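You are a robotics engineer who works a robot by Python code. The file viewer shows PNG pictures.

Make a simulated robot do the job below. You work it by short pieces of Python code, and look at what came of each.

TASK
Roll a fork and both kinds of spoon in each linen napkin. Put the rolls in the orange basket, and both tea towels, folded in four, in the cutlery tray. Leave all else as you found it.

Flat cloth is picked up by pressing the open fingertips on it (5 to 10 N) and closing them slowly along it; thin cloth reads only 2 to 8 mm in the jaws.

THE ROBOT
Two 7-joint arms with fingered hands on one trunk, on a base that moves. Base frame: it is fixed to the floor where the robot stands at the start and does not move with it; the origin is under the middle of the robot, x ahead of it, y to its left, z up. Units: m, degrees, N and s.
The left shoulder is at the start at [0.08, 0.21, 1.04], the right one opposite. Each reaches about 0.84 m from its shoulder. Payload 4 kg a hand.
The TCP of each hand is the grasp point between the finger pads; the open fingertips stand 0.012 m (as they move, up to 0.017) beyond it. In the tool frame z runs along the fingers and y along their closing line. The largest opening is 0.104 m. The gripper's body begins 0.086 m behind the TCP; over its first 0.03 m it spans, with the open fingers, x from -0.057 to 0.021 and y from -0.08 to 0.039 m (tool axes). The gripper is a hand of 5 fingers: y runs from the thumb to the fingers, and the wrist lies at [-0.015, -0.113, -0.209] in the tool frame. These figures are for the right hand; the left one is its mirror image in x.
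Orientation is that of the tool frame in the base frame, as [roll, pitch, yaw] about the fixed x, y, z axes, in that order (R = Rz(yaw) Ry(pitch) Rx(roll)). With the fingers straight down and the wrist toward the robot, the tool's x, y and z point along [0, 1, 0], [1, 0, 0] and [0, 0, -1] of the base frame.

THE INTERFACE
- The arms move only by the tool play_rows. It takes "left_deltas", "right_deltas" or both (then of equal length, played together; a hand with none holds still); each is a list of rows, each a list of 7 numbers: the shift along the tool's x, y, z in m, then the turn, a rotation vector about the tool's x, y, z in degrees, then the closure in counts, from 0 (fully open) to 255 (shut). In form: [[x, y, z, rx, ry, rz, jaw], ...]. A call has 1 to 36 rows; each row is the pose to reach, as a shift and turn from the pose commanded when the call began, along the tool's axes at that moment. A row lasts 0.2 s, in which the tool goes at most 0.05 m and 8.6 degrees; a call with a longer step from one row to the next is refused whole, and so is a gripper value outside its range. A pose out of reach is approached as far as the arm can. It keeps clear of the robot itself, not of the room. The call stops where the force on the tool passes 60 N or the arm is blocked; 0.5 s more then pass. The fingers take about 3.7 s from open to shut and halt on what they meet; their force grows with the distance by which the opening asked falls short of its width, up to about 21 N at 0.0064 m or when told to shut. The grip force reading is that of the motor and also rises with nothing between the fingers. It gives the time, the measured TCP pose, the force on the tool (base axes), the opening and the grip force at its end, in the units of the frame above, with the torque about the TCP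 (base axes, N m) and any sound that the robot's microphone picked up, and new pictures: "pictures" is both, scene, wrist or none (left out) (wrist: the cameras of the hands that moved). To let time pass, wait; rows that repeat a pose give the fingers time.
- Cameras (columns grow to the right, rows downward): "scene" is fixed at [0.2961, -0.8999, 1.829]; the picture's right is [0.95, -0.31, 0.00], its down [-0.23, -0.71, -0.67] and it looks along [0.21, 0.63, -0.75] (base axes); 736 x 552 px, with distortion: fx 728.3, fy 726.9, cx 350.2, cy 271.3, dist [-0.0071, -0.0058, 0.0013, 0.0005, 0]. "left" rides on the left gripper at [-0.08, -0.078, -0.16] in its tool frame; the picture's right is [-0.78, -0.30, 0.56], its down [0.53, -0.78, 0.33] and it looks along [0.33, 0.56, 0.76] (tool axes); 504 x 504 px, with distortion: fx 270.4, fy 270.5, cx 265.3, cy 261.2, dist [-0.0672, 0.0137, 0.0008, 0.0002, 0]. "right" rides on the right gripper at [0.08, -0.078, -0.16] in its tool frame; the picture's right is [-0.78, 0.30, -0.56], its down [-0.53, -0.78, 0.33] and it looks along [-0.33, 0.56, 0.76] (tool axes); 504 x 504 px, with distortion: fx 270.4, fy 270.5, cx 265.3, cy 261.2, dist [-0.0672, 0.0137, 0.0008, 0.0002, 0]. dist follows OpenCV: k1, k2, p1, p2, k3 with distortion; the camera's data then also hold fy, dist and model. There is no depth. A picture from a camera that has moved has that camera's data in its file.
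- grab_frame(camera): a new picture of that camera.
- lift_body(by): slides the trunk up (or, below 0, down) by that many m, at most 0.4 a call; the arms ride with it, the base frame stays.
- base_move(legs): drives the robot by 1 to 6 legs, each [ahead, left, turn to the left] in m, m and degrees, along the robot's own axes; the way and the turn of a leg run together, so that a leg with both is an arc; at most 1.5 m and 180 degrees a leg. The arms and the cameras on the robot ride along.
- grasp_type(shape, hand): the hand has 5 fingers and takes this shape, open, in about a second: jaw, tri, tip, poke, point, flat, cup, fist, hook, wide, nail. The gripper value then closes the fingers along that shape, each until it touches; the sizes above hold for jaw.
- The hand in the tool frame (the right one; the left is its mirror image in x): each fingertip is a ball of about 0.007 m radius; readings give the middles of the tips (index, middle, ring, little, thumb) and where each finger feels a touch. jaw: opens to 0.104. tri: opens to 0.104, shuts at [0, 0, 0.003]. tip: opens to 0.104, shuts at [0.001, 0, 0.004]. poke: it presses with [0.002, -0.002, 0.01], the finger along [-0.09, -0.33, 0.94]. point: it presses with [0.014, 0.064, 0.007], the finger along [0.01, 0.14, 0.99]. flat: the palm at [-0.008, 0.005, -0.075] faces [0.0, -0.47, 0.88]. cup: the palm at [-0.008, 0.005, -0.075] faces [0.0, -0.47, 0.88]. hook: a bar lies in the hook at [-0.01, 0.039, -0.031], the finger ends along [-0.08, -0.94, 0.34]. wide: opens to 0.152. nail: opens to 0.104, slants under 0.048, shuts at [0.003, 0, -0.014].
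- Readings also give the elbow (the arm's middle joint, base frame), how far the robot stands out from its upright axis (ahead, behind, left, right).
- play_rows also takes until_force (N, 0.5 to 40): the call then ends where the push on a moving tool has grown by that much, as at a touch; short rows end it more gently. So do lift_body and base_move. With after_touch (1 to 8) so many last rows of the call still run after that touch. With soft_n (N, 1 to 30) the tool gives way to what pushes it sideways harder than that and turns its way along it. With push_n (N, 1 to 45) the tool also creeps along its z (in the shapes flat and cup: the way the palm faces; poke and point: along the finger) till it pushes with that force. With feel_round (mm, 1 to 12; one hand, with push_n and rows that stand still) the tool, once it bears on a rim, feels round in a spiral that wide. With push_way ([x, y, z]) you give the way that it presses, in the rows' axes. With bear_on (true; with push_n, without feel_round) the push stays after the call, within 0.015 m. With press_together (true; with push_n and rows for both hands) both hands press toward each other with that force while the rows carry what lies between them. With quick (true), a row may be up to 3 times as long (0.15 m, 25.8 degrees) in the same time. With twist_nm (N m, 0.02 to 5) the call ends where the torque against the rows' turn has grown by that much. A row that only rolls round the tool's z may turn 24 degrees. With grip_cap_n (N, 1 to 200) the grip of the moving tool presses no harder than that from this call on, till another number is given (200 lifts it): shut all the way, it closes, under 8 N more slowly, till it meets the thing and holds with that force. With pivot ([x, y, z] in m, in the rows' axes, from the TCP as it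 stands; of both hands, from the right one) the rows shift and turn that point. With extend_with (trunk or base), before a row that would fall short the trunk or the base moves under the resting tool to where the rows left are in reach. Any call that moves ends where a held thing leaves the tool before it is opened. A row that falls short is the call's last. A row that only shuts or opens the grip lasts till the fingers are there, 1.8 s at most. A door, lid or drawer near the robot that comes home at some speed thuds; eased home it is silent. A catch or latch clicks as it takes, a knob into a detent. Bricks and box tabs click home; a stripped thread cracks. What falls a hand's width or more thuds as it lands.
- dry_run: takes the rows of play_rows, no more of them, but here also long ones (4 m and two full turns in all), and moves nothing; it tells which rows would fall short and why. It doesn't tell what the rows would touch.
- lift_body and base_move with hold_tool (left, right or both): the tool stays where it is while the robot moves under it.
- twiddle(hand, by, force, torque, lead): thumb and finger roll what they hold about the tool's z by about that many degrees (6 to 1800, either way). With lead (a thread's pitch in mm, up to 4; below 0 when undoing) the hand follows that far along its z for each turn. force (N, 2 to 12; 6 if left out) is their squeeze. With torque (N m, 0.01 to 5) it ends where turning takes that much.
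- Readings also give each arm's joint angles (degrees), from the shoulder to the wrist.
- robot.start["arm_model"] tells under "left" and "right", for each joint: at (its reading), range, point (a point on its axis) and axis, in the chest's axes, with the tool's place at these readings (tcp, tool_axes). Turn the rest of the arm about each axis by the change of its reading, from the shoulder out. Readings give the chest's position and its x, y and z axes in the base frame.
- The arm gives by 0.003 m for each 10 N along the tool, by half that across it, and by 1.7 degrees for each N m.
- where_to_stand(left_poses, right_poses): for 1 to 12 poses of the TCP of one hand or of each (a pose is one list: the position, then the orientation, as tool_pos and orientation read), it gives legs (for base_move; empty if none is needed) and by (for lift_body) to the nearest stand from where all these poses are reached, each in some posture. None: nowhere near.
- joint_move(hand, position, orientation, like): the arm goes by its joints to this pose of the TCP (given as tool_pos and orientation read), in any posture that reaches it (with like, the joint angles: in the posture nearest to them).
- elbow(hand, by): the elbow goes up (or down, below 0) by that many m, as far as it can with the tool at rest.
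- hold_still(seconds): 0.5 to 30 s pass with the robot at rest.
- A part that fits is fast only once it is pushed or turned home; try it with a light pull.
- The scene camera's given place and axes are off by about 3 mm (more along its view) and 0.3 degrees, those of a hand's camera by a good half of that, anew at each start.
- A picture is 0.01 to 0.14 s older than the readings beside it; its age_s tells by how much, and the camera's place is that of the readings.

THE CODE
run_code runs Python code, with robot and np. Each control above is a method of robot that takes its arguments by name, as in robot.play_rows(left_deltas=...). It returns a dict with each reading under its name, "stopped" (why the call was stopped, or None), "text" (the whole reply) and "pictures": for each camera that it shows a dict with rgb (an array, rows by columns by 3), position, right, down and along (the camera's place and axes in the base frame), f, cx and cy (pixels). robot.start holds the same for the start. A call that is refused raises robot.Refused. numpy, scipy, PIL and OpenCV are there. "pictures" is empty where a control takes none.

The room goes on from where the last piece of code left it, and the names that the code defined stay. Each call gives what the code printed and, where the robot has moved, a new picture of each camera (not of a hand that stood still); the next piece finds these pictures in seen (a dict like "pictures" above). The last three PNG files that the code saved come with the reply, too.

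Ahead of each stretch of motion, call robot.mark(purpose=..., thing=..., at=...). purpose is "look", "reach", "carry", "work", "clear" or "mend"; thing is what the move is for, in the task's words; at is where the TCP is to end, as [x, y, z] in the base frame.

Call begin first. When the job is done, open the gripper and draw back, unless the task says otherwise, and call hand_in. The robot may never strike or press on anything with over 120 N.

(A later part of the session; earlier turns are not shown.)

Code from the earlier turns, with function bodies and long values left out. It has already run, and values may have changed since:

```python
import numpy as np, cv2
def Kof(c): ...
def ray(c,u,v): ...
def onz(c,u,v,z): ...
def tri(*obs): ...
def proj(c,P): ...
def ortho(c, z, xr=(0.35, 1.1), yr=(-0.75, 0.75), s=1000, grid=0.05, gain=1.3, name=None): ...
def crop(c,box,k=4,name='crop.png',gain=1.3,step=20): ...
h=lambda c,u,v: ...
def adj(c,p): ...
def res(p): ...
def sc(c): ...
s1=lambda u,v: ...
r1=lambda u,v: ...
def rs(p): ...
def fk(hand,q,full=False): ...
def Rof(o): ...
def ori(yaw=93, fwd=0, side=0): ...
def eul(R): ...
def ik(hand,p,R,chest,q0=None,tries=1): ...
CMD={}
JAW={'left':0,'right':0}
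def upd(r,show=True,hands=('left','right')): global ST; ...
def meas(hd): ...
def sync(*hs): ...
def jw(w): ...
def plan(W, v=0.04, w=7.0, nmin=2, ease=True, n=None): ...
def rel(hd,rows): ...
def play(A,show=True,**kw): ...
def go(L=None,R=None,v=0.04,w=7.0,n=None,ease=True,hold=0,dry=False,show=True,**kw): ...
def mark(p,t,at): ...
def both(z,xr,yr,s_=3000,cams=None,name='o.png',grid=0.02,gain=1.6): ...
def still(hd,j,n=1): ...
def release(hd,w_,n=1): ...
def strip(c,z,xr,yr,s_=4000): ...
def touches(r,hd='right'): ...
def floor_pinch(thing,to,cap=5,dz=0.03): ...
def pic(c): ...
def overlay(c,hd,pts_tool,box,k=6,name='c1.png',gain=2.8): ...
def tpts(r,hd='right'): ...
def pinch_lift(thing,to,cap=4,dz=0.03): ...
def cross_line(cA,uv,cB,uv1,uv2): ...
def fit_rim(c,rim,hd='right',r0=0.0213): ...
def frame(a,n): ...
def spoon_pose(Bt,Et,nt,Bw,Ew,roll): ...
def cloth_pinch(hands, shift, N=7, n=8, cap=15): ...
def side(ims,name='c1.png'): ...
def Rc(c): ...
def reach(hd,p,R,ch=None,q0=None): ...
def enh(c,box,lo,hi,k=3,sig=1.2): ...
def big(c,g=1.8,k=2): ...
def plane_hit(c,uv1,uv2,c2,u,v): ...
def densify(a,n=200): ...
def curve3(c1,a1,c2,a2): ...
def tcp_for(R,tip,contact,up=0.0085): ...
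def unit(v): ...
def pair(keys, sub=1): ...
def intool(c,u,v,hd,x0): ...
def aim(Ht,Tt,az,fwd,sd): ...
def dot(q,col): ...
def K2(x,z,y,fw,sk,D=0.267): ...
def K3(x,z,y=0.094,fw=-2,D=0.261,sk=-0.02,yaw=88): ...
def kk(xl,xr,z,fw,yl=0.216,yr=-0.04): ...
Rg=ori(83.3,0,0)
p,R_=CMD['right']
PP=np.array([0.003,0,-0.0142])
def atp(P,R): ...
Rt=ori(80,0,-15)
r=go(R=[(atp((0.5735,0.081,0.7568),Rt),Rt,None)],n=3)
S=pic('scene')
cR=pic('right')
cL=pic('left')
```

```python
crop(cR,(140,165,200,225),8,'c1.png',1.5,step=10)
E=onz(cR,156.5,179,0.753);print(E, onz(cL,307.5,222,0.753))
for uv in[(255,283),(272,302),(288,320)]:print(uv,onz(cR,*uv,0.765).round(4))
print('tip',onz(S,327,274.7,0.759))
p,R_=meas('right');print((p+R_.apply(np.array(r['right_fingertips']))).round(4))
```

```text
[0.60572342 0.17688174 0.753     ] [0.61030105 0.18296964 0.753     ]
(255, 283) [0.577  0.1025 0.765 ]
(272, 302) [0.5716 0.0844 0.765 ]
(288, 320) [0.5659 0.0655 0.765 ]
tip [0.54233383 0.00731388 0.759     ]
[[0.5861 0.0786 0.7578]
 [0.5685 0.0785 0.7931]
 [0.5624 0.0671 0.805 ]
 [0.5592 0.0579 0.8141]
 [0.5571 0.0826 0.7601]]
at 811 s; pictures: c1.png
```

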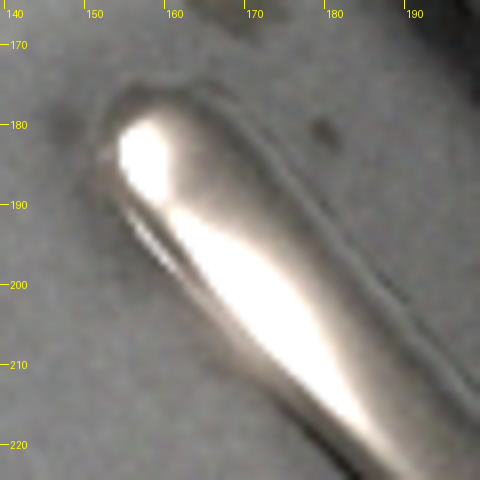

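```python
Rt=ori(71,0,-12)
r=go(R=[(atp((0.5652,0.0632,0.7578),Rt),Rt,None)],n=4,hold=1,show=False)
print(tpts(r));p,R_=meas('right');print((p+R_.apply(np.array(r['right_fingertips']))).round(4)[[0,4]])
r=play(still('right',255,3),grip_cap_n=5)
print(tpts(r),r['right_fingertips'])
p,R_=CMD['right']
r=play({'right':[(p+[0,0,0.006*i],R_,255) for i in range(1,5)]})
print(tpts(r))
S=pic('scene');cR=pic('right');cL=pic('left')
side([crop(S,(295,185,365,285),7,None,2.2,step=10),crop(cR,(130,150,330,380),3,None,2.4,step=10),crop(cL,(280,85,380,235),5,None,1.8,step=10)],'c1.png')
```

```text
[[0.0061, 0.0105, -0.0057], None, None, None, None]
[[0.5795 0.0587 0.7575]
 [0.5512 0.0678 0.7591]]
t 814.2 stopped: None
  right [0.5635, 0.0568, 0.7444] [179.6, 12.3, 71.0] F [0.9, 0.2, 2.6] w 0.0 gf 3.4 q [2.7, 62.9, -96.8, 78.2, 28.9, -95.9, 96.4] el [0.427, -0.173, 1.003]
  > left_mean force: [-0.28, 0.2, -0.4]
  > right_mean force: [1.05, 0.58, 2.96]
  > right joints allow a turn about the tool's z of: [90.0, -170.0]
  > stops so far: 1, the hardest at 63 N
[None, None, None, None, None] [[0.005, 0.0041, -0.0153], [-0.0093, -0.0047, -0.0566], [-0.0251, -0.008, -0.0632], [-0.036, -0.0069, -0.0681], [0.0028, -0.0066, -0.0162]]
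t 815.5 stopped: None
  right [0.563, 0.0569, 0.7666] [179.8, 12.2, 71.1] F [-0.6, 0.3, -1.0] w 0.0 gf 3.3 q [3.4, 64.5, -94.8, 80.9, 30.1, -98.6, 95.2] el [0.43, -0.176, 1.01]
  > right joints allow a turn about the tool's z of: [90.0, -180.0]
  > stops so far: 1, the hardest at 63 N
[None, None, None, None, None]
at 816 s; pictures: scene, right, c1.png
```

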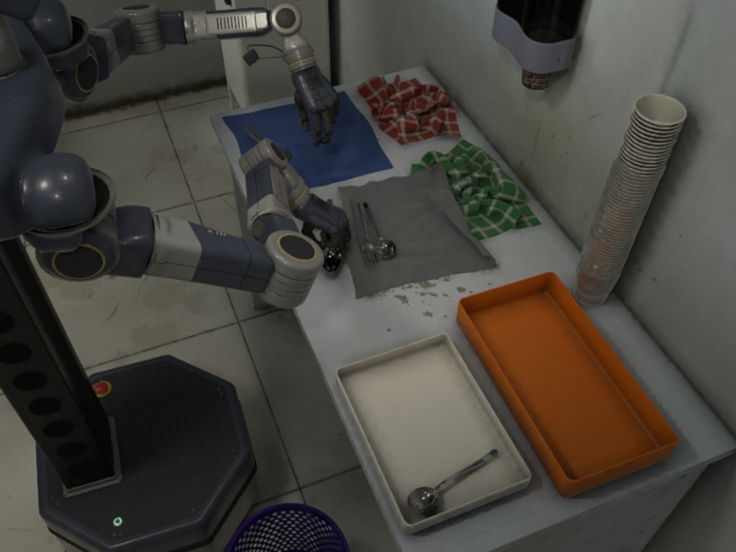

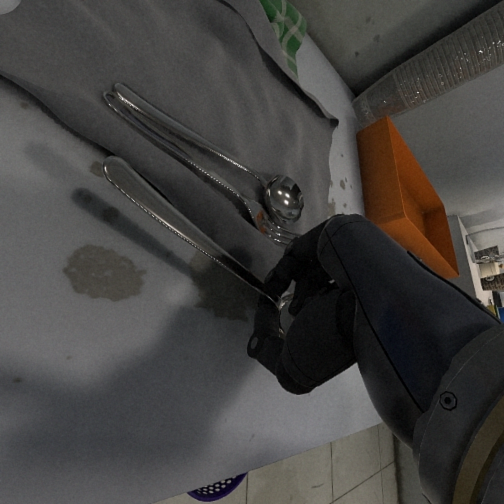

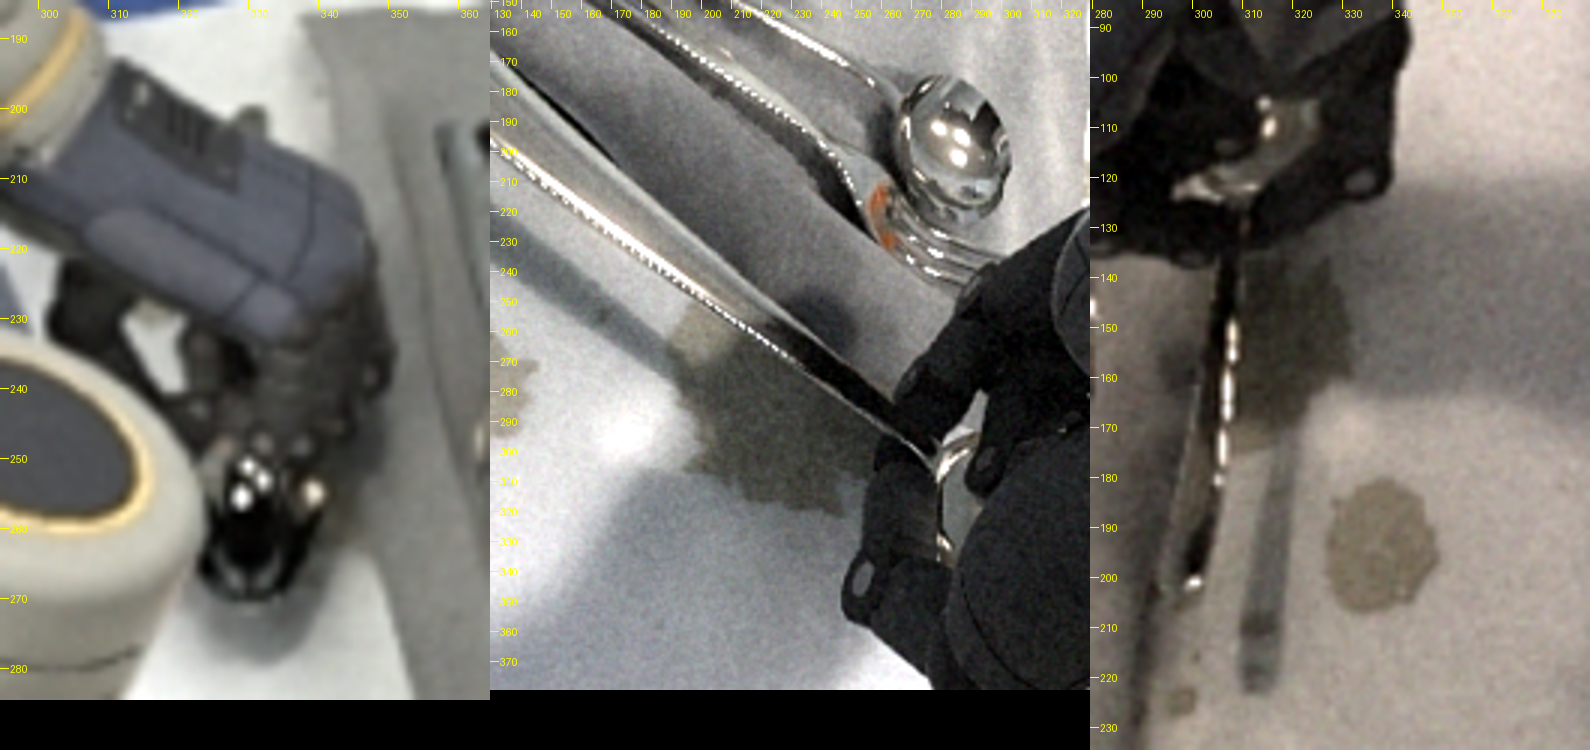

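```python
mark('mend','oval spoon: lay it on the others in the grey napkin',(0.674,0.063,0.765))
R1=ori(77,0,-12);R2=ori(86,0,-12)
r=go(R=[(atp((0.585,0.064,0.80),Rt),Rt,255),(atp((0.635,0.066,0.805),R1),R1,255),(atp((0.675,0.068,0.797),R2),R2,255),(atp((0.675,0.068,0.785),R2),R2,255)],v=0.013,w=3)
print(tpts(r))
S=pic('scene');cR=pic('right');cL=pic('left')
side([crop(S,(345,185,415,285),7,None,2.2,step=10),crop(cR,(100,150,330,380),3,None,2.4,step=10),crop(cL,(205,105,305,255),5,None,1.8,step=10)],'c1.png')
```

```text
t 818.6 stopped: None
  right [0.674, 0.0616, 0.7696] [-180.0, 12.0, 85.9] F [-0.7, 1.2, 1.0] w 0.0 gf 2.9 q [2.6, 70.2, -93.8, 62.9, 33.9, -75.7, 72.4] el [0.442, -0.173, 1.036]
  > right joints allow a turn about the tool's z of: [60.0, -110.0]
  > stops so far: 1, the hardest at 63 N
[None, None, None, None, None]
at 819 s; pictures: scene, right, c1.png
```

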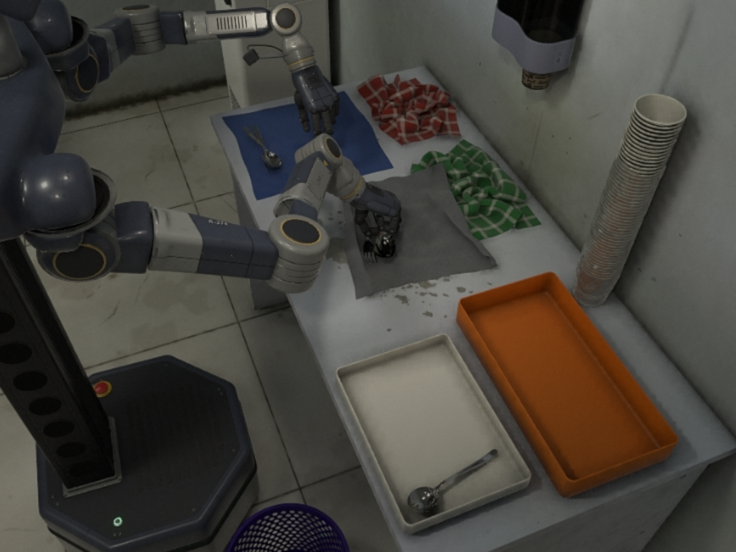

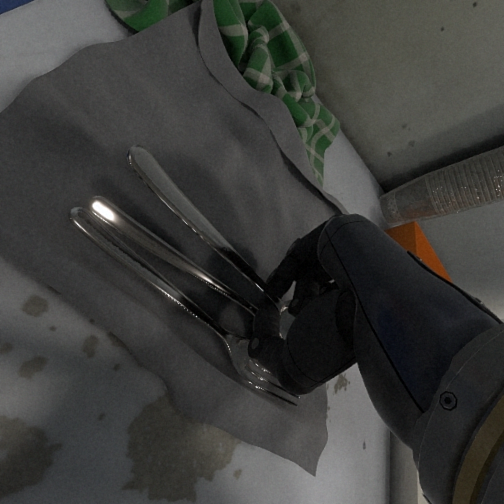

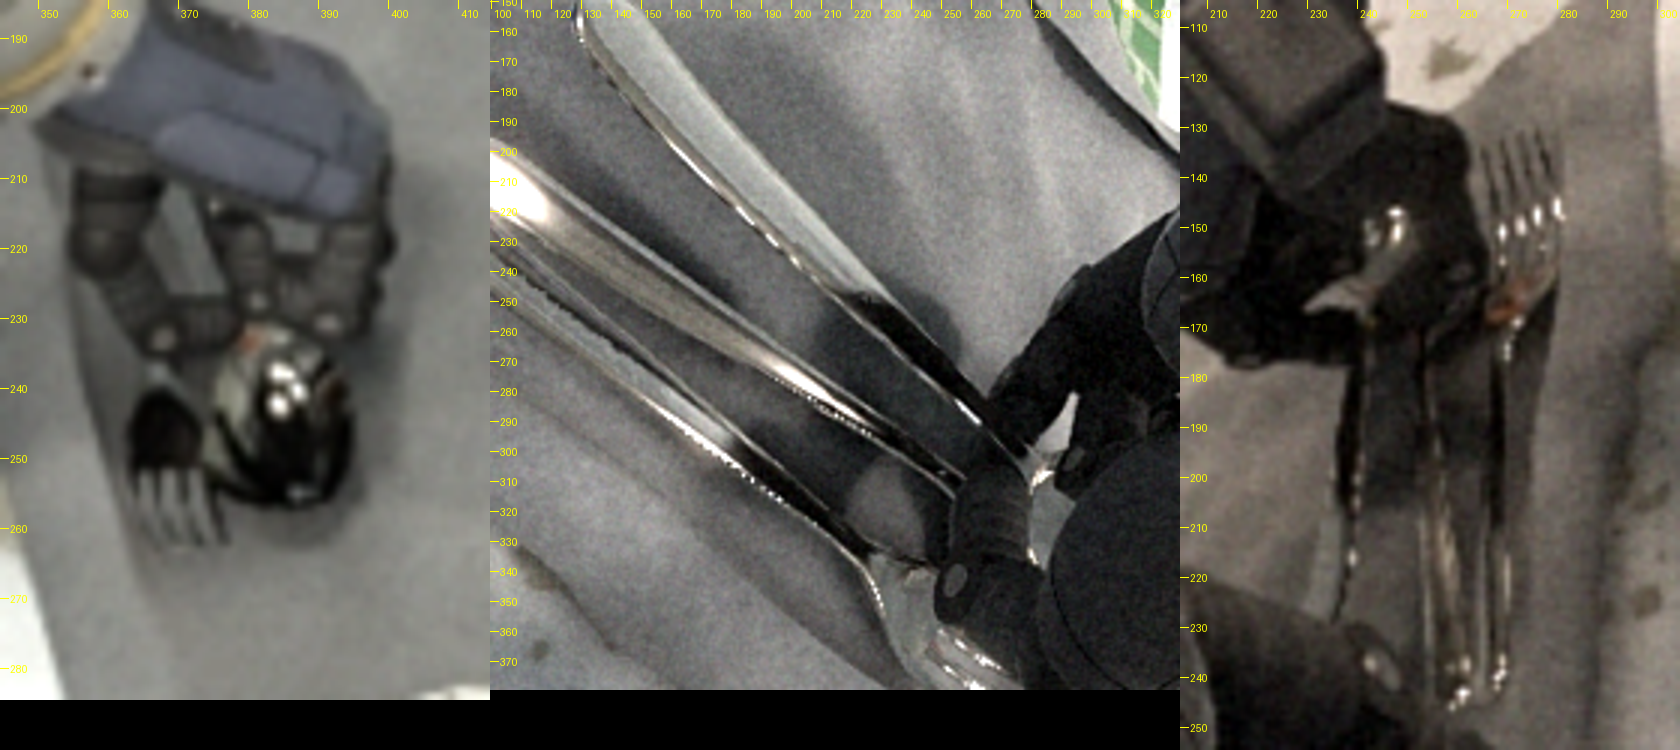

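```python
r=go(R=[(atp((0.6745,0.068,0.7775),R2),R2,255)],n=3,show=False)
print(tpts(r))
r=play(still('right',jw(0.034),1));print(tpts(r))
p,R_=CMD['right']
mark('mend','linen napkin (grey): reach for the near corners',(0.59,-0.04,0.84))
r=go(R=[(p+[0,0.004,0.03],R_,jw(0.05)),((0.64,0.0,0.84),ori(120,0,-4),jw(0.08)),((0.595,-0.05,0.84),ori(165,1.5,0),jw(0.1))],v=0.035)
r=robot.grasp_type(shape='tri',hand='right');upd(r,False);JAW['right']=0;sync('right')
S=pic('scene');cL=pic('left');cR=pic('right')
both(0.756,(0.54,0.92),(-0.12,0.30),s_=1500,cams=[S,cL,cR],name='o.png',grid=0.02,gain=1.5)
```

```text
[None, None, None, None, None]
t 821.0 stopped: None
  right [0.6732, 0.0617, 0.7622] [-180.0, 12.0, 85.9] F [-0.2, 0.6, 0.5] w 0.0396 gf 0.2 q [2.4, 69.4, -94.0, 62.2, 33.3, -75.1, 72.7] el [0.441, -0.172, 1.032]
  > left_mean force: [-0.15, -0.17, -0.5]
  > right_mean force: [-0.4, 0.65, 1.55]
  > right_touch: [[0.0001, 0.0261, -0.0211], -, -, -, -]
  > right joints allow a turn about the tool's z of: [60.0, -110.0]
  > stops so far: 1, the hardest at 63 N
[[0.0001, 0.0261, -0.0211], None, None, None, None]
t 824.9 stopped: None
  right [0.5943, -0.0511, 0.8387] [178.7, 0.2, 164.8] F [-0.6, -0.3, -0.7] w 0.0931 gf 0.0 q [46.5, 71.9, -88.2, 82.6, 98.1, -60.3, -46.0] el [0.342, -0.361, 1.043]
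  > right joints allow a turn about the tool's z of: [200.0, -130.0]
  > stops so far: 1, the hardest at 63 N
at 826 s; pictures: scene, right, o.png
```

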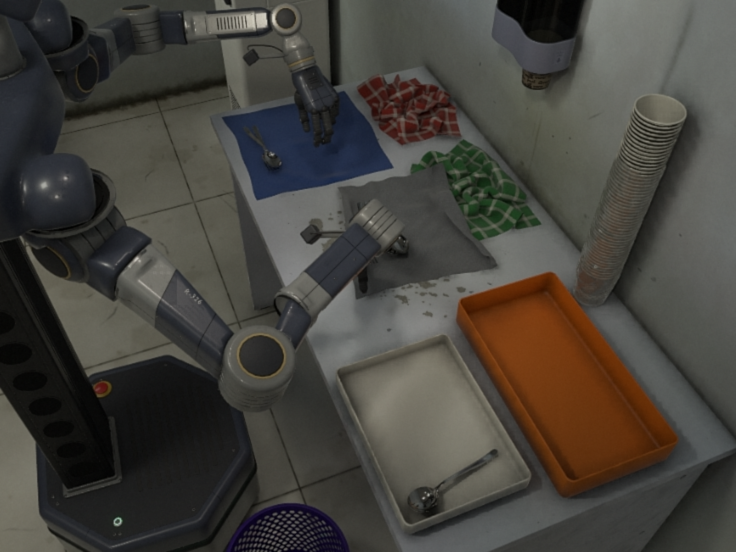

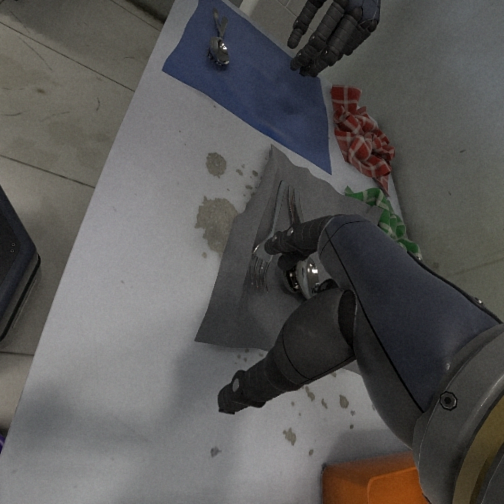

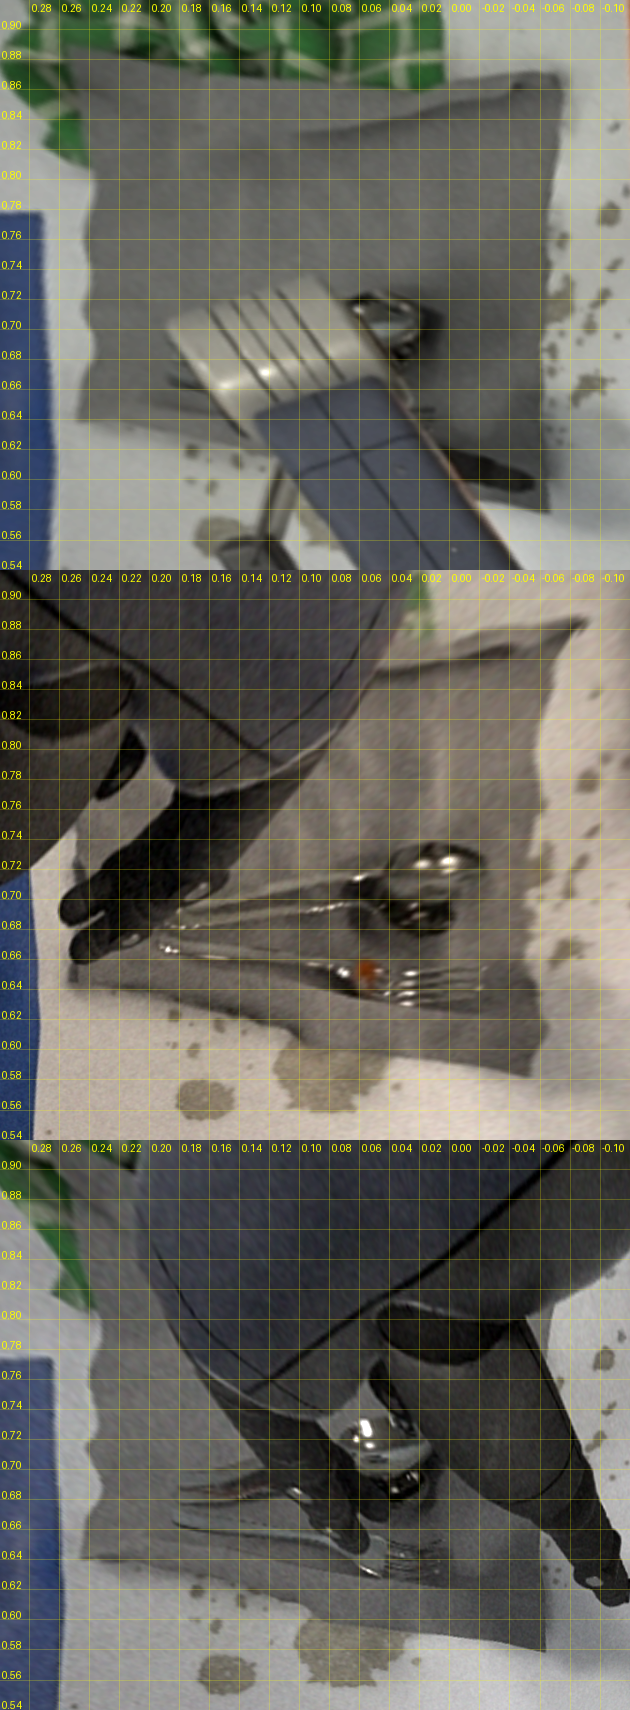

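```python
mark('reach','linen napkin (grey): near corners',(0.595,-0.03,0.765))
RL=ori(-13,1.5,0);RR=ori(172,1.5,0)
r=go(L=[((0.642,0.225,0.80),RL,jw(0.032)),((0.644,0.214,0.785),RL,jw(0.032)),((0.644,0.214,0.767),RL,jw(0.032))],
     R=[((0.595,-0.033,0.80),RR,jw(0.04)),((0.595,-0.030,0.785),RR,jw(0.032)),((0.595,-0.030,0.766),RR,jw(0.032))],n=14,hold=1)
cL=pic('left');cR=pic('right')
side([crop(cL,(200,200,400,400),4,None,1.8),crop(cR,(140,200,340,400),4,None,1.8)])
```

```text
t 830.1 stopped: None
  left [0.6444, 0.214, 0.7637] [178.4, 0.4, -13.3] F [0.0, 0.5, 2.7] w 0.0319 gf 0.1 q [25.2, 68.7, -82.1, 38.8, 109.6, -80.6, -96.7] el [0.403, 0.416, 1.026]
  right [0.5945, -0.0293, 0.7662] [178.3, -0.4, 172.3] F [0.8, -1.1, -0.7] w 0.0323 gf 0.0 q [40.3, 64.8, -91.1, 72.1, 99.5, -58.4, -60.2] el [0.355, -0.331, 1.01]
  > left joints allow a turn about the tool's z of: [30.0, -230.0]
  > right joints allow a turn about the tool's z of: [210.0, -120.0]
  > stops so far: 1, the hardest at 63 N
at 830 s; pictures: scene, right, left, c1.png
```

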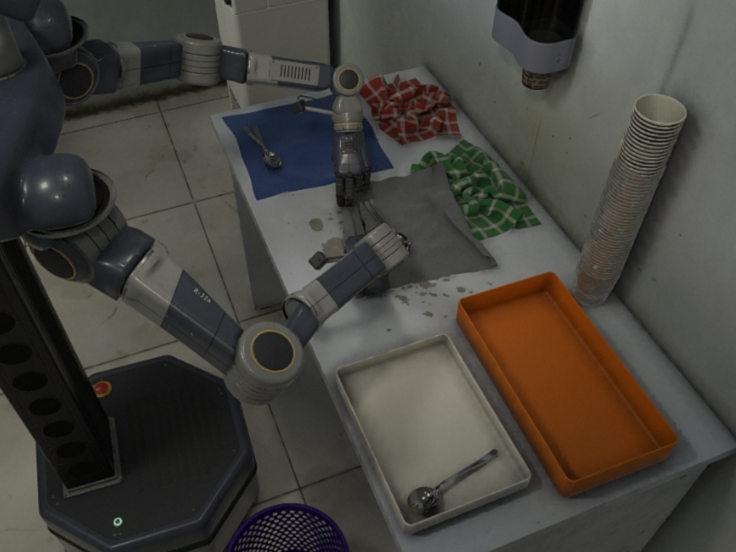

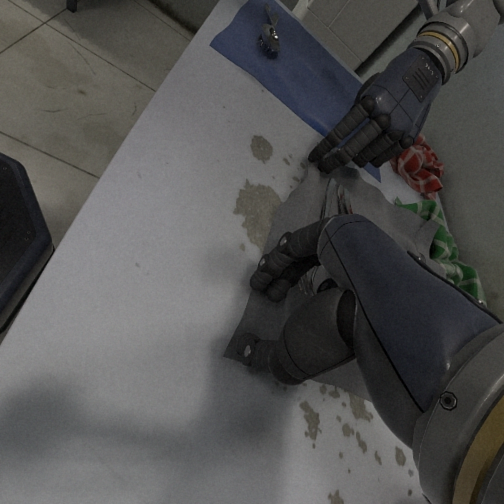

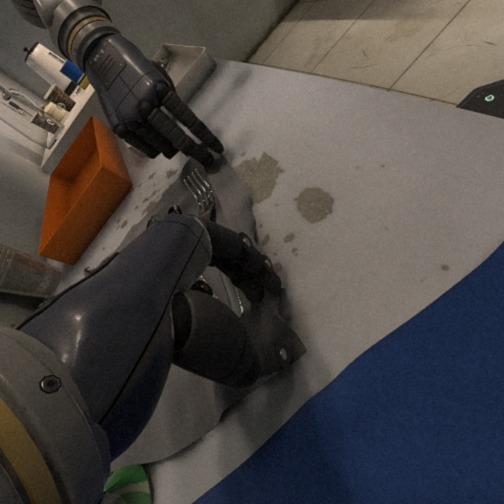

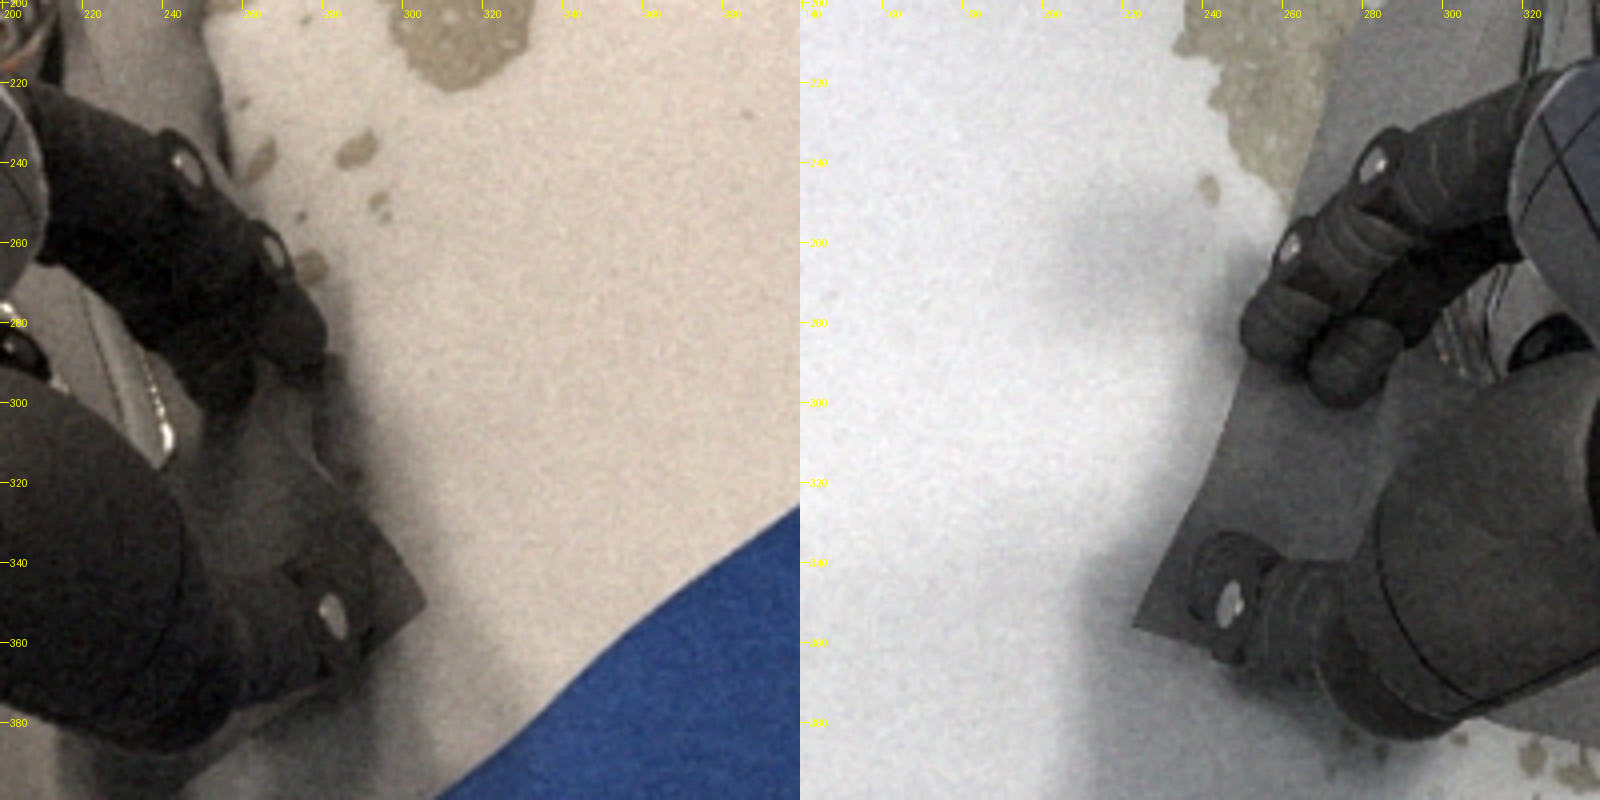

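```python
mark('work','linen napkin (grey): pinch the near corners',(0.596,-0.018,0.761))
r=cloth_pinch(('left','right'),{'left':(-0.005,-0.009,0),'right':(0.002,0.011,0)},N=9,n=10,cap=18)
for hd in('left','right'):print(hd,tpts(r,hd))
cL=pic('left');cR=pic('right')
side([crop(cL,(200,200,400,400),4,None,1.8),crop(cR,(140,200,340,400),4,None,1.8)])
```

```text
t 831.4 stopped: None
  left [0.6446, 0.2138, 0.7632] [178.6, 0.1, -13.3] F [0.4, 0.6, 10.6] w 0.0323 gf 0.1 q [24.7, 68.6, -81.9, 38.0, 109.4, -80.5, -97.0] el [0.404, 0.414, 1.026]
  right [0.5945, -0.0288, 0.7629] [178.7, -0.1, 172.2] F [-0.4, -1.0, 10.3] w 0.0317 gf 0.0 q [39.8, 64.4, -91.1, 71.4, 98.9, -58.1, -60.2] el [0.3561, -0.329, 1.008]
  > left_mean force: [0.1, 0.92, 7.31]
  > right_mean force: [0.51, -1.39, 6.84]
  > right_touch: [-, -, -, -, [0.0035, -0.0265, 0.0118]]
  > left joints allow a turn about the tool's z of: [30.0, -230.0]
  > right joints allow a turn about the tool's z of: [220.0, -110.0]
  > stops so far: 1, the hardest at 63 N
t 834.2 stopped: None
  left [0.6394, 0.2037, 0.7612] [178.1, 0.3, -13.3] F [-0.3, -0.3, 10.4] w 0.0057 gf 17.9 q [24.9, 67.8, -81.7, 40.0, 109.0, -79.7, -95.6] el [0.402, 0.414, 1.021]
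  right [0.5968, -0.0176, 0.7613] [178.1, -0.2, 172.2] F [-1.3, -1.1, 7.7] w 0.0088 gf 18.0 q [38.2, 63.8, -90.5, 70.7, 98.7, -57.6, -59.8] el [0.36, -0.323, 1.005]
  > left_mean force: [1.15, 0.67, 9.4]
  > right_mean force: [-1.79, -1.52, 9.54]
  > left joints allow a turn about the tool's z of: [30.0, -240.0]
  > right joints allow a turn about the tool's z of: [220.0, -110.0]
  > stops so far: 1, the hardest at 63 N
left [[-0.008, 0.0079, 0.0033], [0.0087, 0.0055, 0.0011], [0.0249, -0.0034, -0.0649], [0.0372, -0.0052, -0.0703], [-0.0009, -0.0043, -0.0001]]
right [[0.0078, 0.0115, 0.0031], [-0.0091, 0.0098, 0.003], [-0.0252, -0.0045, -0.0647], [-0.0367, -0.0053, -0.0698], [0.002, -0.0028, 0.0003]]
left [None, None, None, None, None]
right [None, None, None, None, None]
at 834 s; pictures: scene, right, left, c1.png
```

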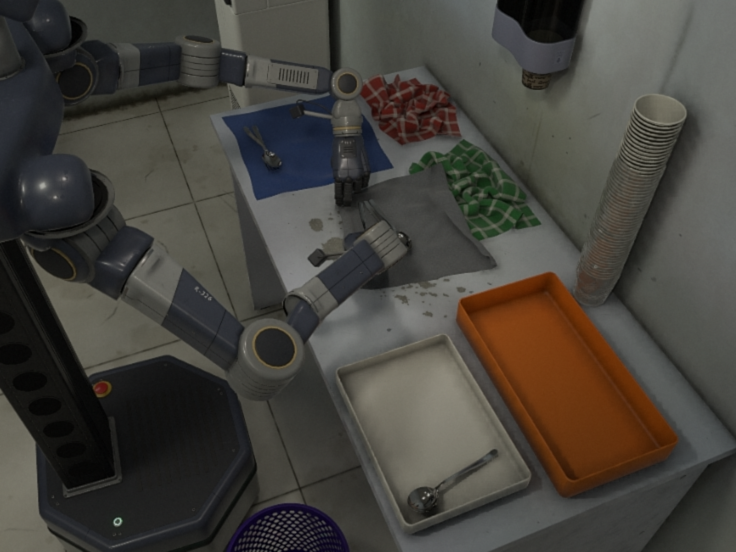

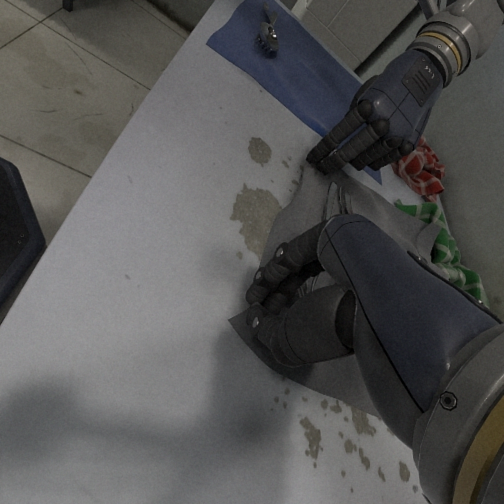

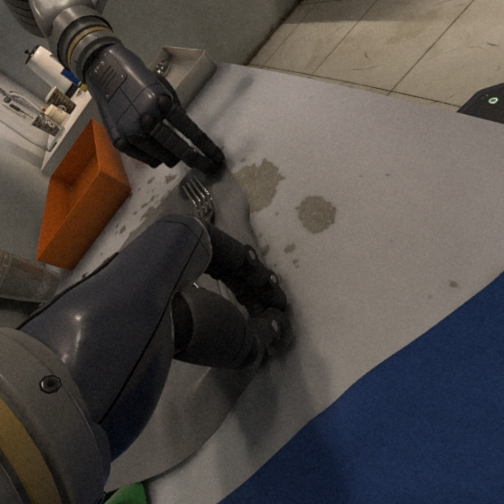

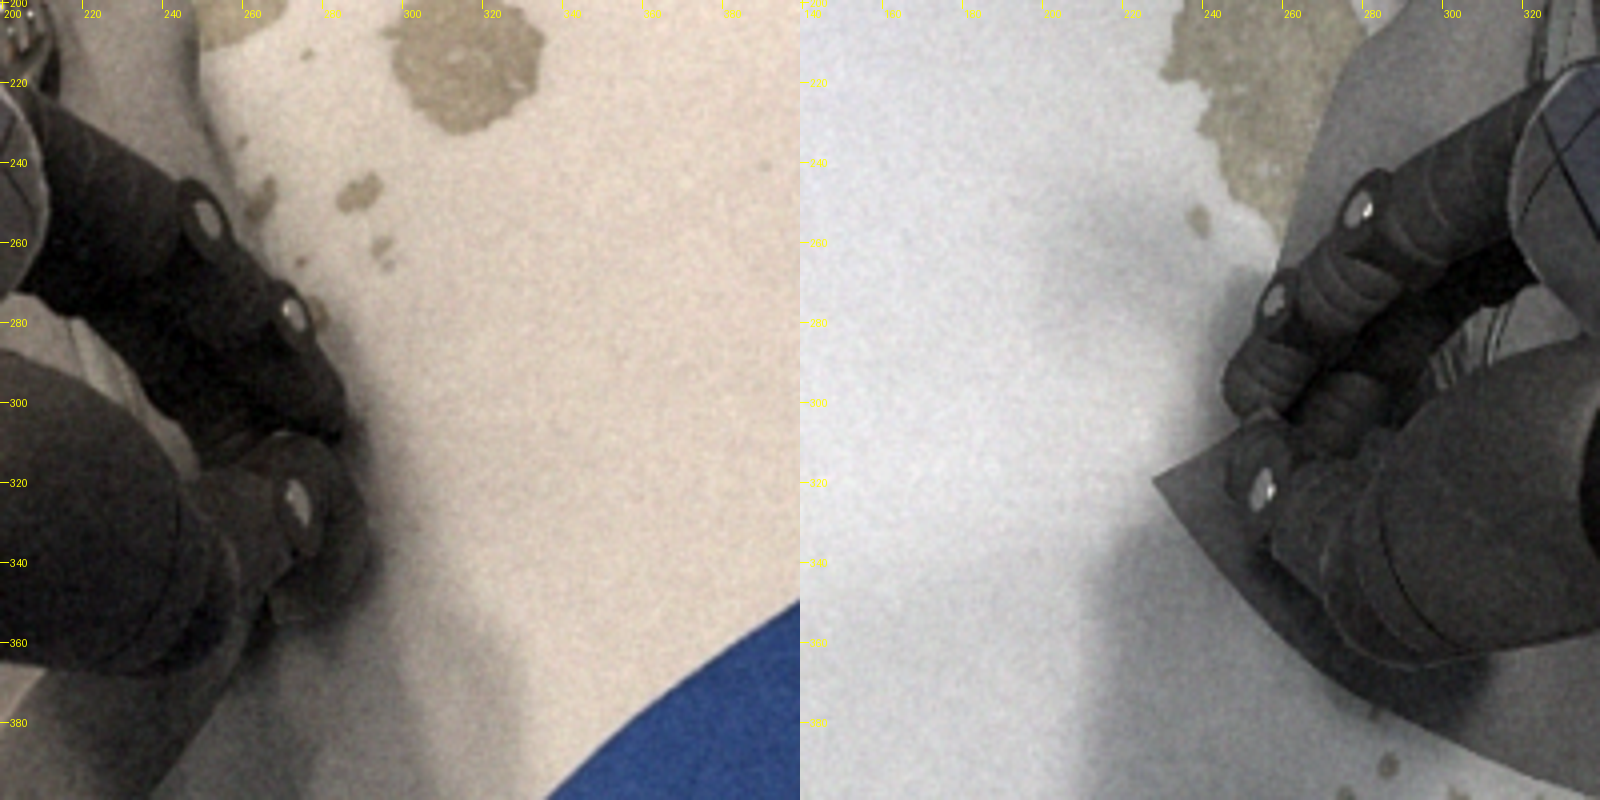

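```python
mark('work','linen napkin (grey): draw it square, off the towel',(0.476,-0.022,0.775))
r=go(L=[((0.630,0.2035,0.774),ori(-12,1.5),None),((0.56,0.203,0.777),ori(-5,1.5),None),((0.478,0.203,0.777),ori(2,1.5),None)],
     R=[((0.592,-0.018,0.774),ori(172,1.5),None),((0.54,-0.021,0.777),ori(175,1.5),None),((0.475,-0.023,0.777),ori(178,1.5),None)],v=0.018)
S=pic('scene');cL=pic('left');cR=pic('right')
both(0.756,(0.44,0.86),(-0.12,0.30),s_=1400,cams=[S,cL,cR],name='o.png',grid=0.02,gain=1.5)
```

```text
t 837.2 stopped: None
  left [0.4779, 0.2035, 0.7724] [178.8, 0.2, 2.1] F [-0.6, -0.7, 1.0] w 0.0044 gf 18.2 q [62.6, 59.9, -98.6, 97.5, 91.0, -63.4, -58.5] el [0.262, 0.52, 0.989]
  right [0.4747, -0.0228, 0.7723] [178.7, -0.1, 178.2] F [0.4, -0.1, -0.5] w 0.0055 gf 17.7 q [55.9, 63.0, -102.0, 98.9, 90.4, -56.2, -51.1] el [0.296, -0.374, 1.004]
  > left joints allow a turn about the tool's z of: [150.0, -140.0]
  > right joints allow a turn about the tool's z of: [130.0, -160.0]
  > stops so far: 1, the hardest at 63 N
at 837 s; pictures: scene, right, left, o.png
```

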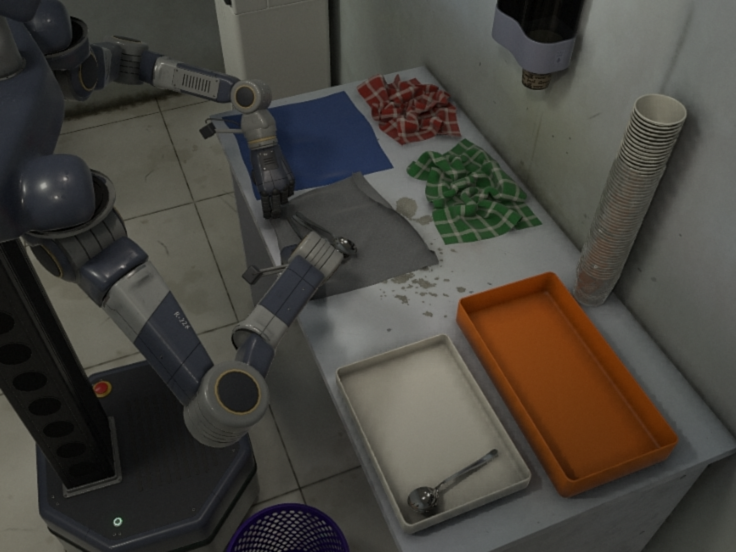

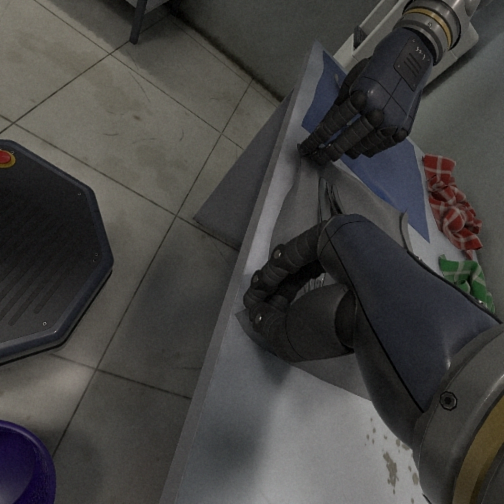

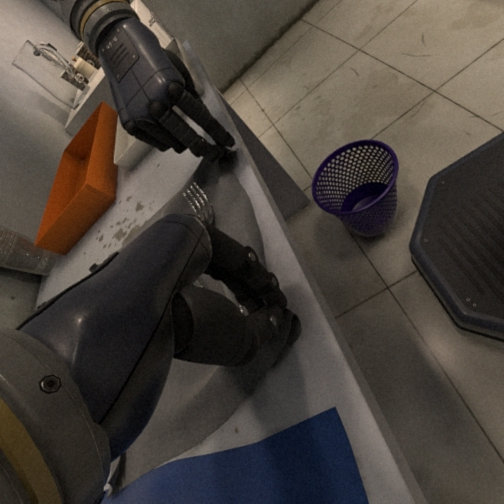

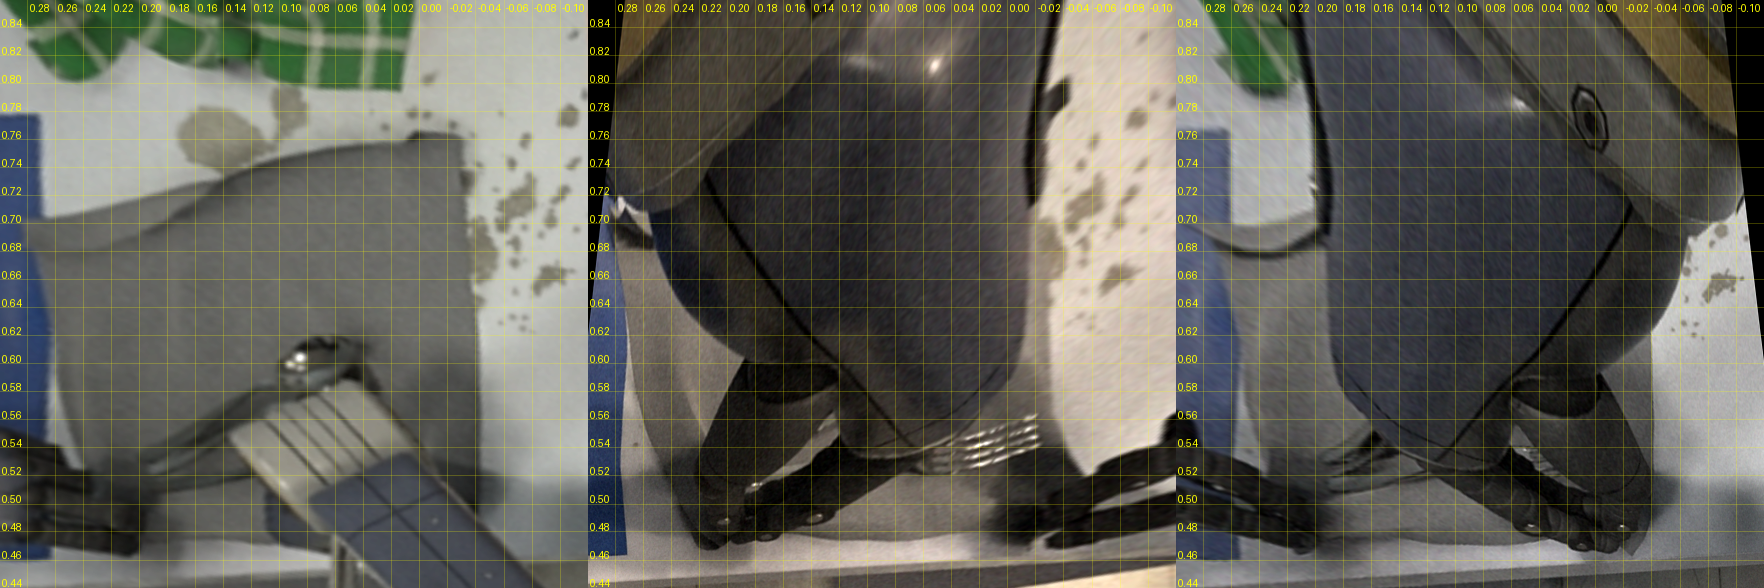

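```python
mark('work','linen napkin (grey): fold the near edge over the cutlery',(0.575,-0.005,0.861))
r=go(L=[((0.508,0.209,0.796),ori(4,1.5),None),((0.548,0.219,0.834),ori(7,1.5),None)],
     R=[((0.52,-0.016,0.807),ori(181,1.5),None),((0.575,-0.005,0.861),ori(185,1.5),None)],v=0.012)
S=pic('scene');cL=pic('left');cR=pic('right')
crop(S,(250,160,450,310),6,'s.png',1.8)
```

```text
t 840.4 stopped: None
  left [0.5476, 0.2191, 0.8298] [178.7, 0.0, 7.2] F [1.1, 0.1, 0.7] w 0.0044 gf 17.7 q [54.5, 68.0, -88.0, 88.4, 98.7, -67.4, -55.7] el [0.304, 0.517, 1.024]
  right [0.5749, -0.0047, 0.8558] [178.9, -0.3, -175.1] F [-0.6, 1.3, -1.9] w 0.0055 gf 17.8 q [36.5, 73.5, -84.4, 77.2, 105.2, -70.8, -60.3] el [0.38, -0.327, 1.05]
  > left joints allow a turn about the tool's z of: [130.0, -130.0]
  > right joints allow a turn about the tool's z of: [210.0, -120.0]
  > stops so far: 1, the hardest at 63 N
at 840 s; pictures: scene, right, left, s.png
```

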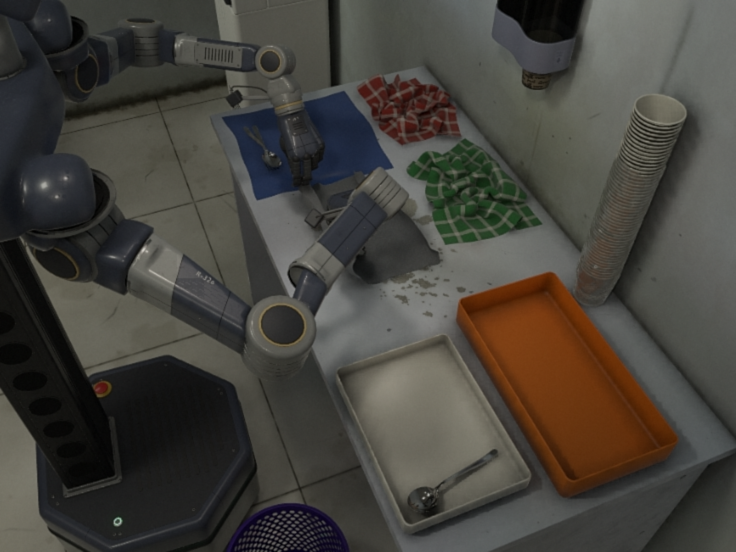

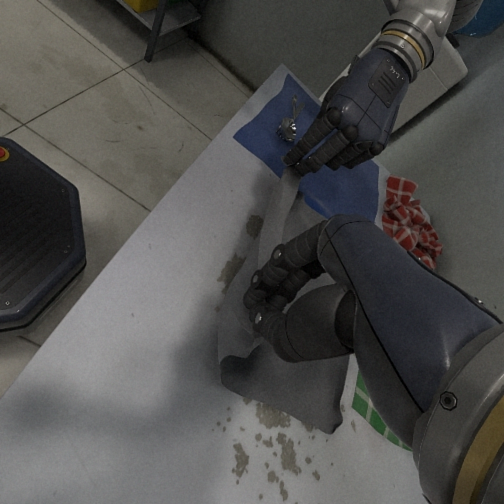

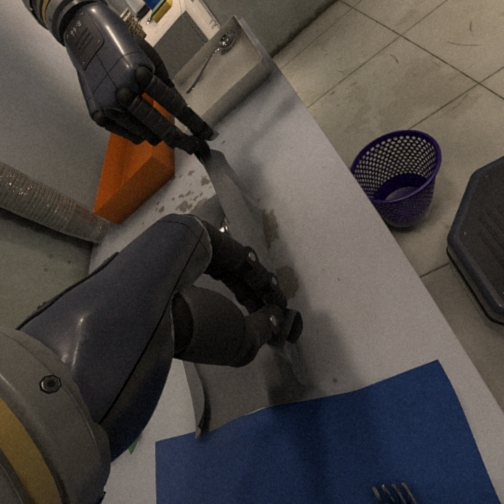

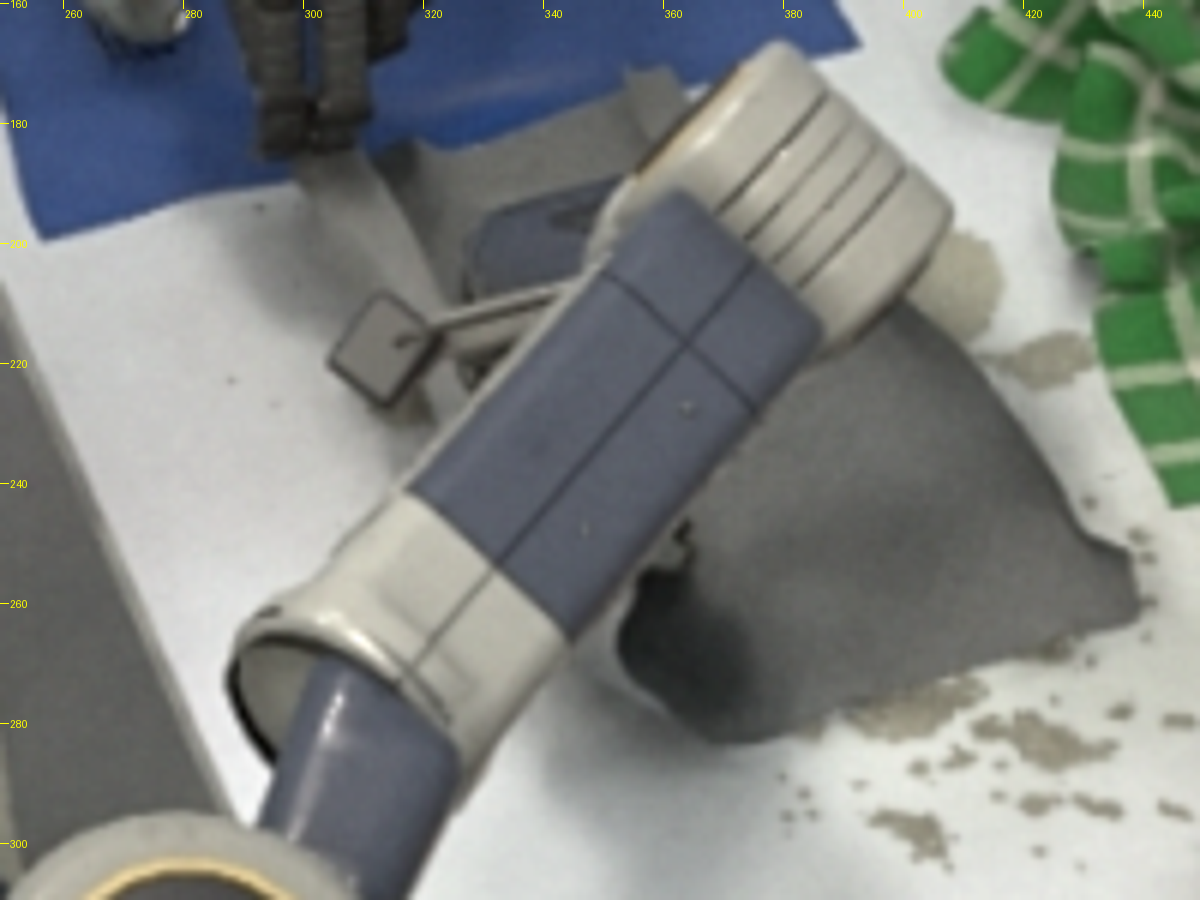

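```python
r=go(L=[((0.585,0.225,0.815),ori(9,1.5),None),((0.606,0.229,0.776),ori(10,1.5),None)],
     R=[((0.622,0.001,0.838),ori(188,1.5),None),((0.648,0.005,0.778),ori(190,1.5),None)],v=0.013)
S=pic('scene');cL=pic('left');cR=pic('right')
side([crop(cL,(130,100,380,400),3,None,2),crop(cR,(150,100,400,400),3,None,2)])
```

```text
t 843.3 stopped: None
  left [0.6053, 0.2301, 0.7718] [179.0, -0.3, 10.0] F [1.0, -1.1, 2.0] w 0.0044 gf 18.8 q [46.3, 64.0, -87.3, 70.1, 98.7, -64.0, -65.5] el [0.331, 0.488, 1.005]
  right [0.6484, 0.0051, 0.7729] [179.0, 0.1, -170.0] F [-1.3, 1.4, -0.8] w 0.0055 gf 17.3 q [18.8, 69.0, -82.1, 43.0, 108.5, -72.9, -84.8] el [0.418, -0.249, 1.027]
  > left joints allow a turn about the tool's z of: [110.0, -220.0]
  > right joints allow a turn about the tool's z of: [210.0, -30.0]
  > stops so far: 1, the hardest at 63 N
at 843 s; pictures: scene, right, left, c1.png
```

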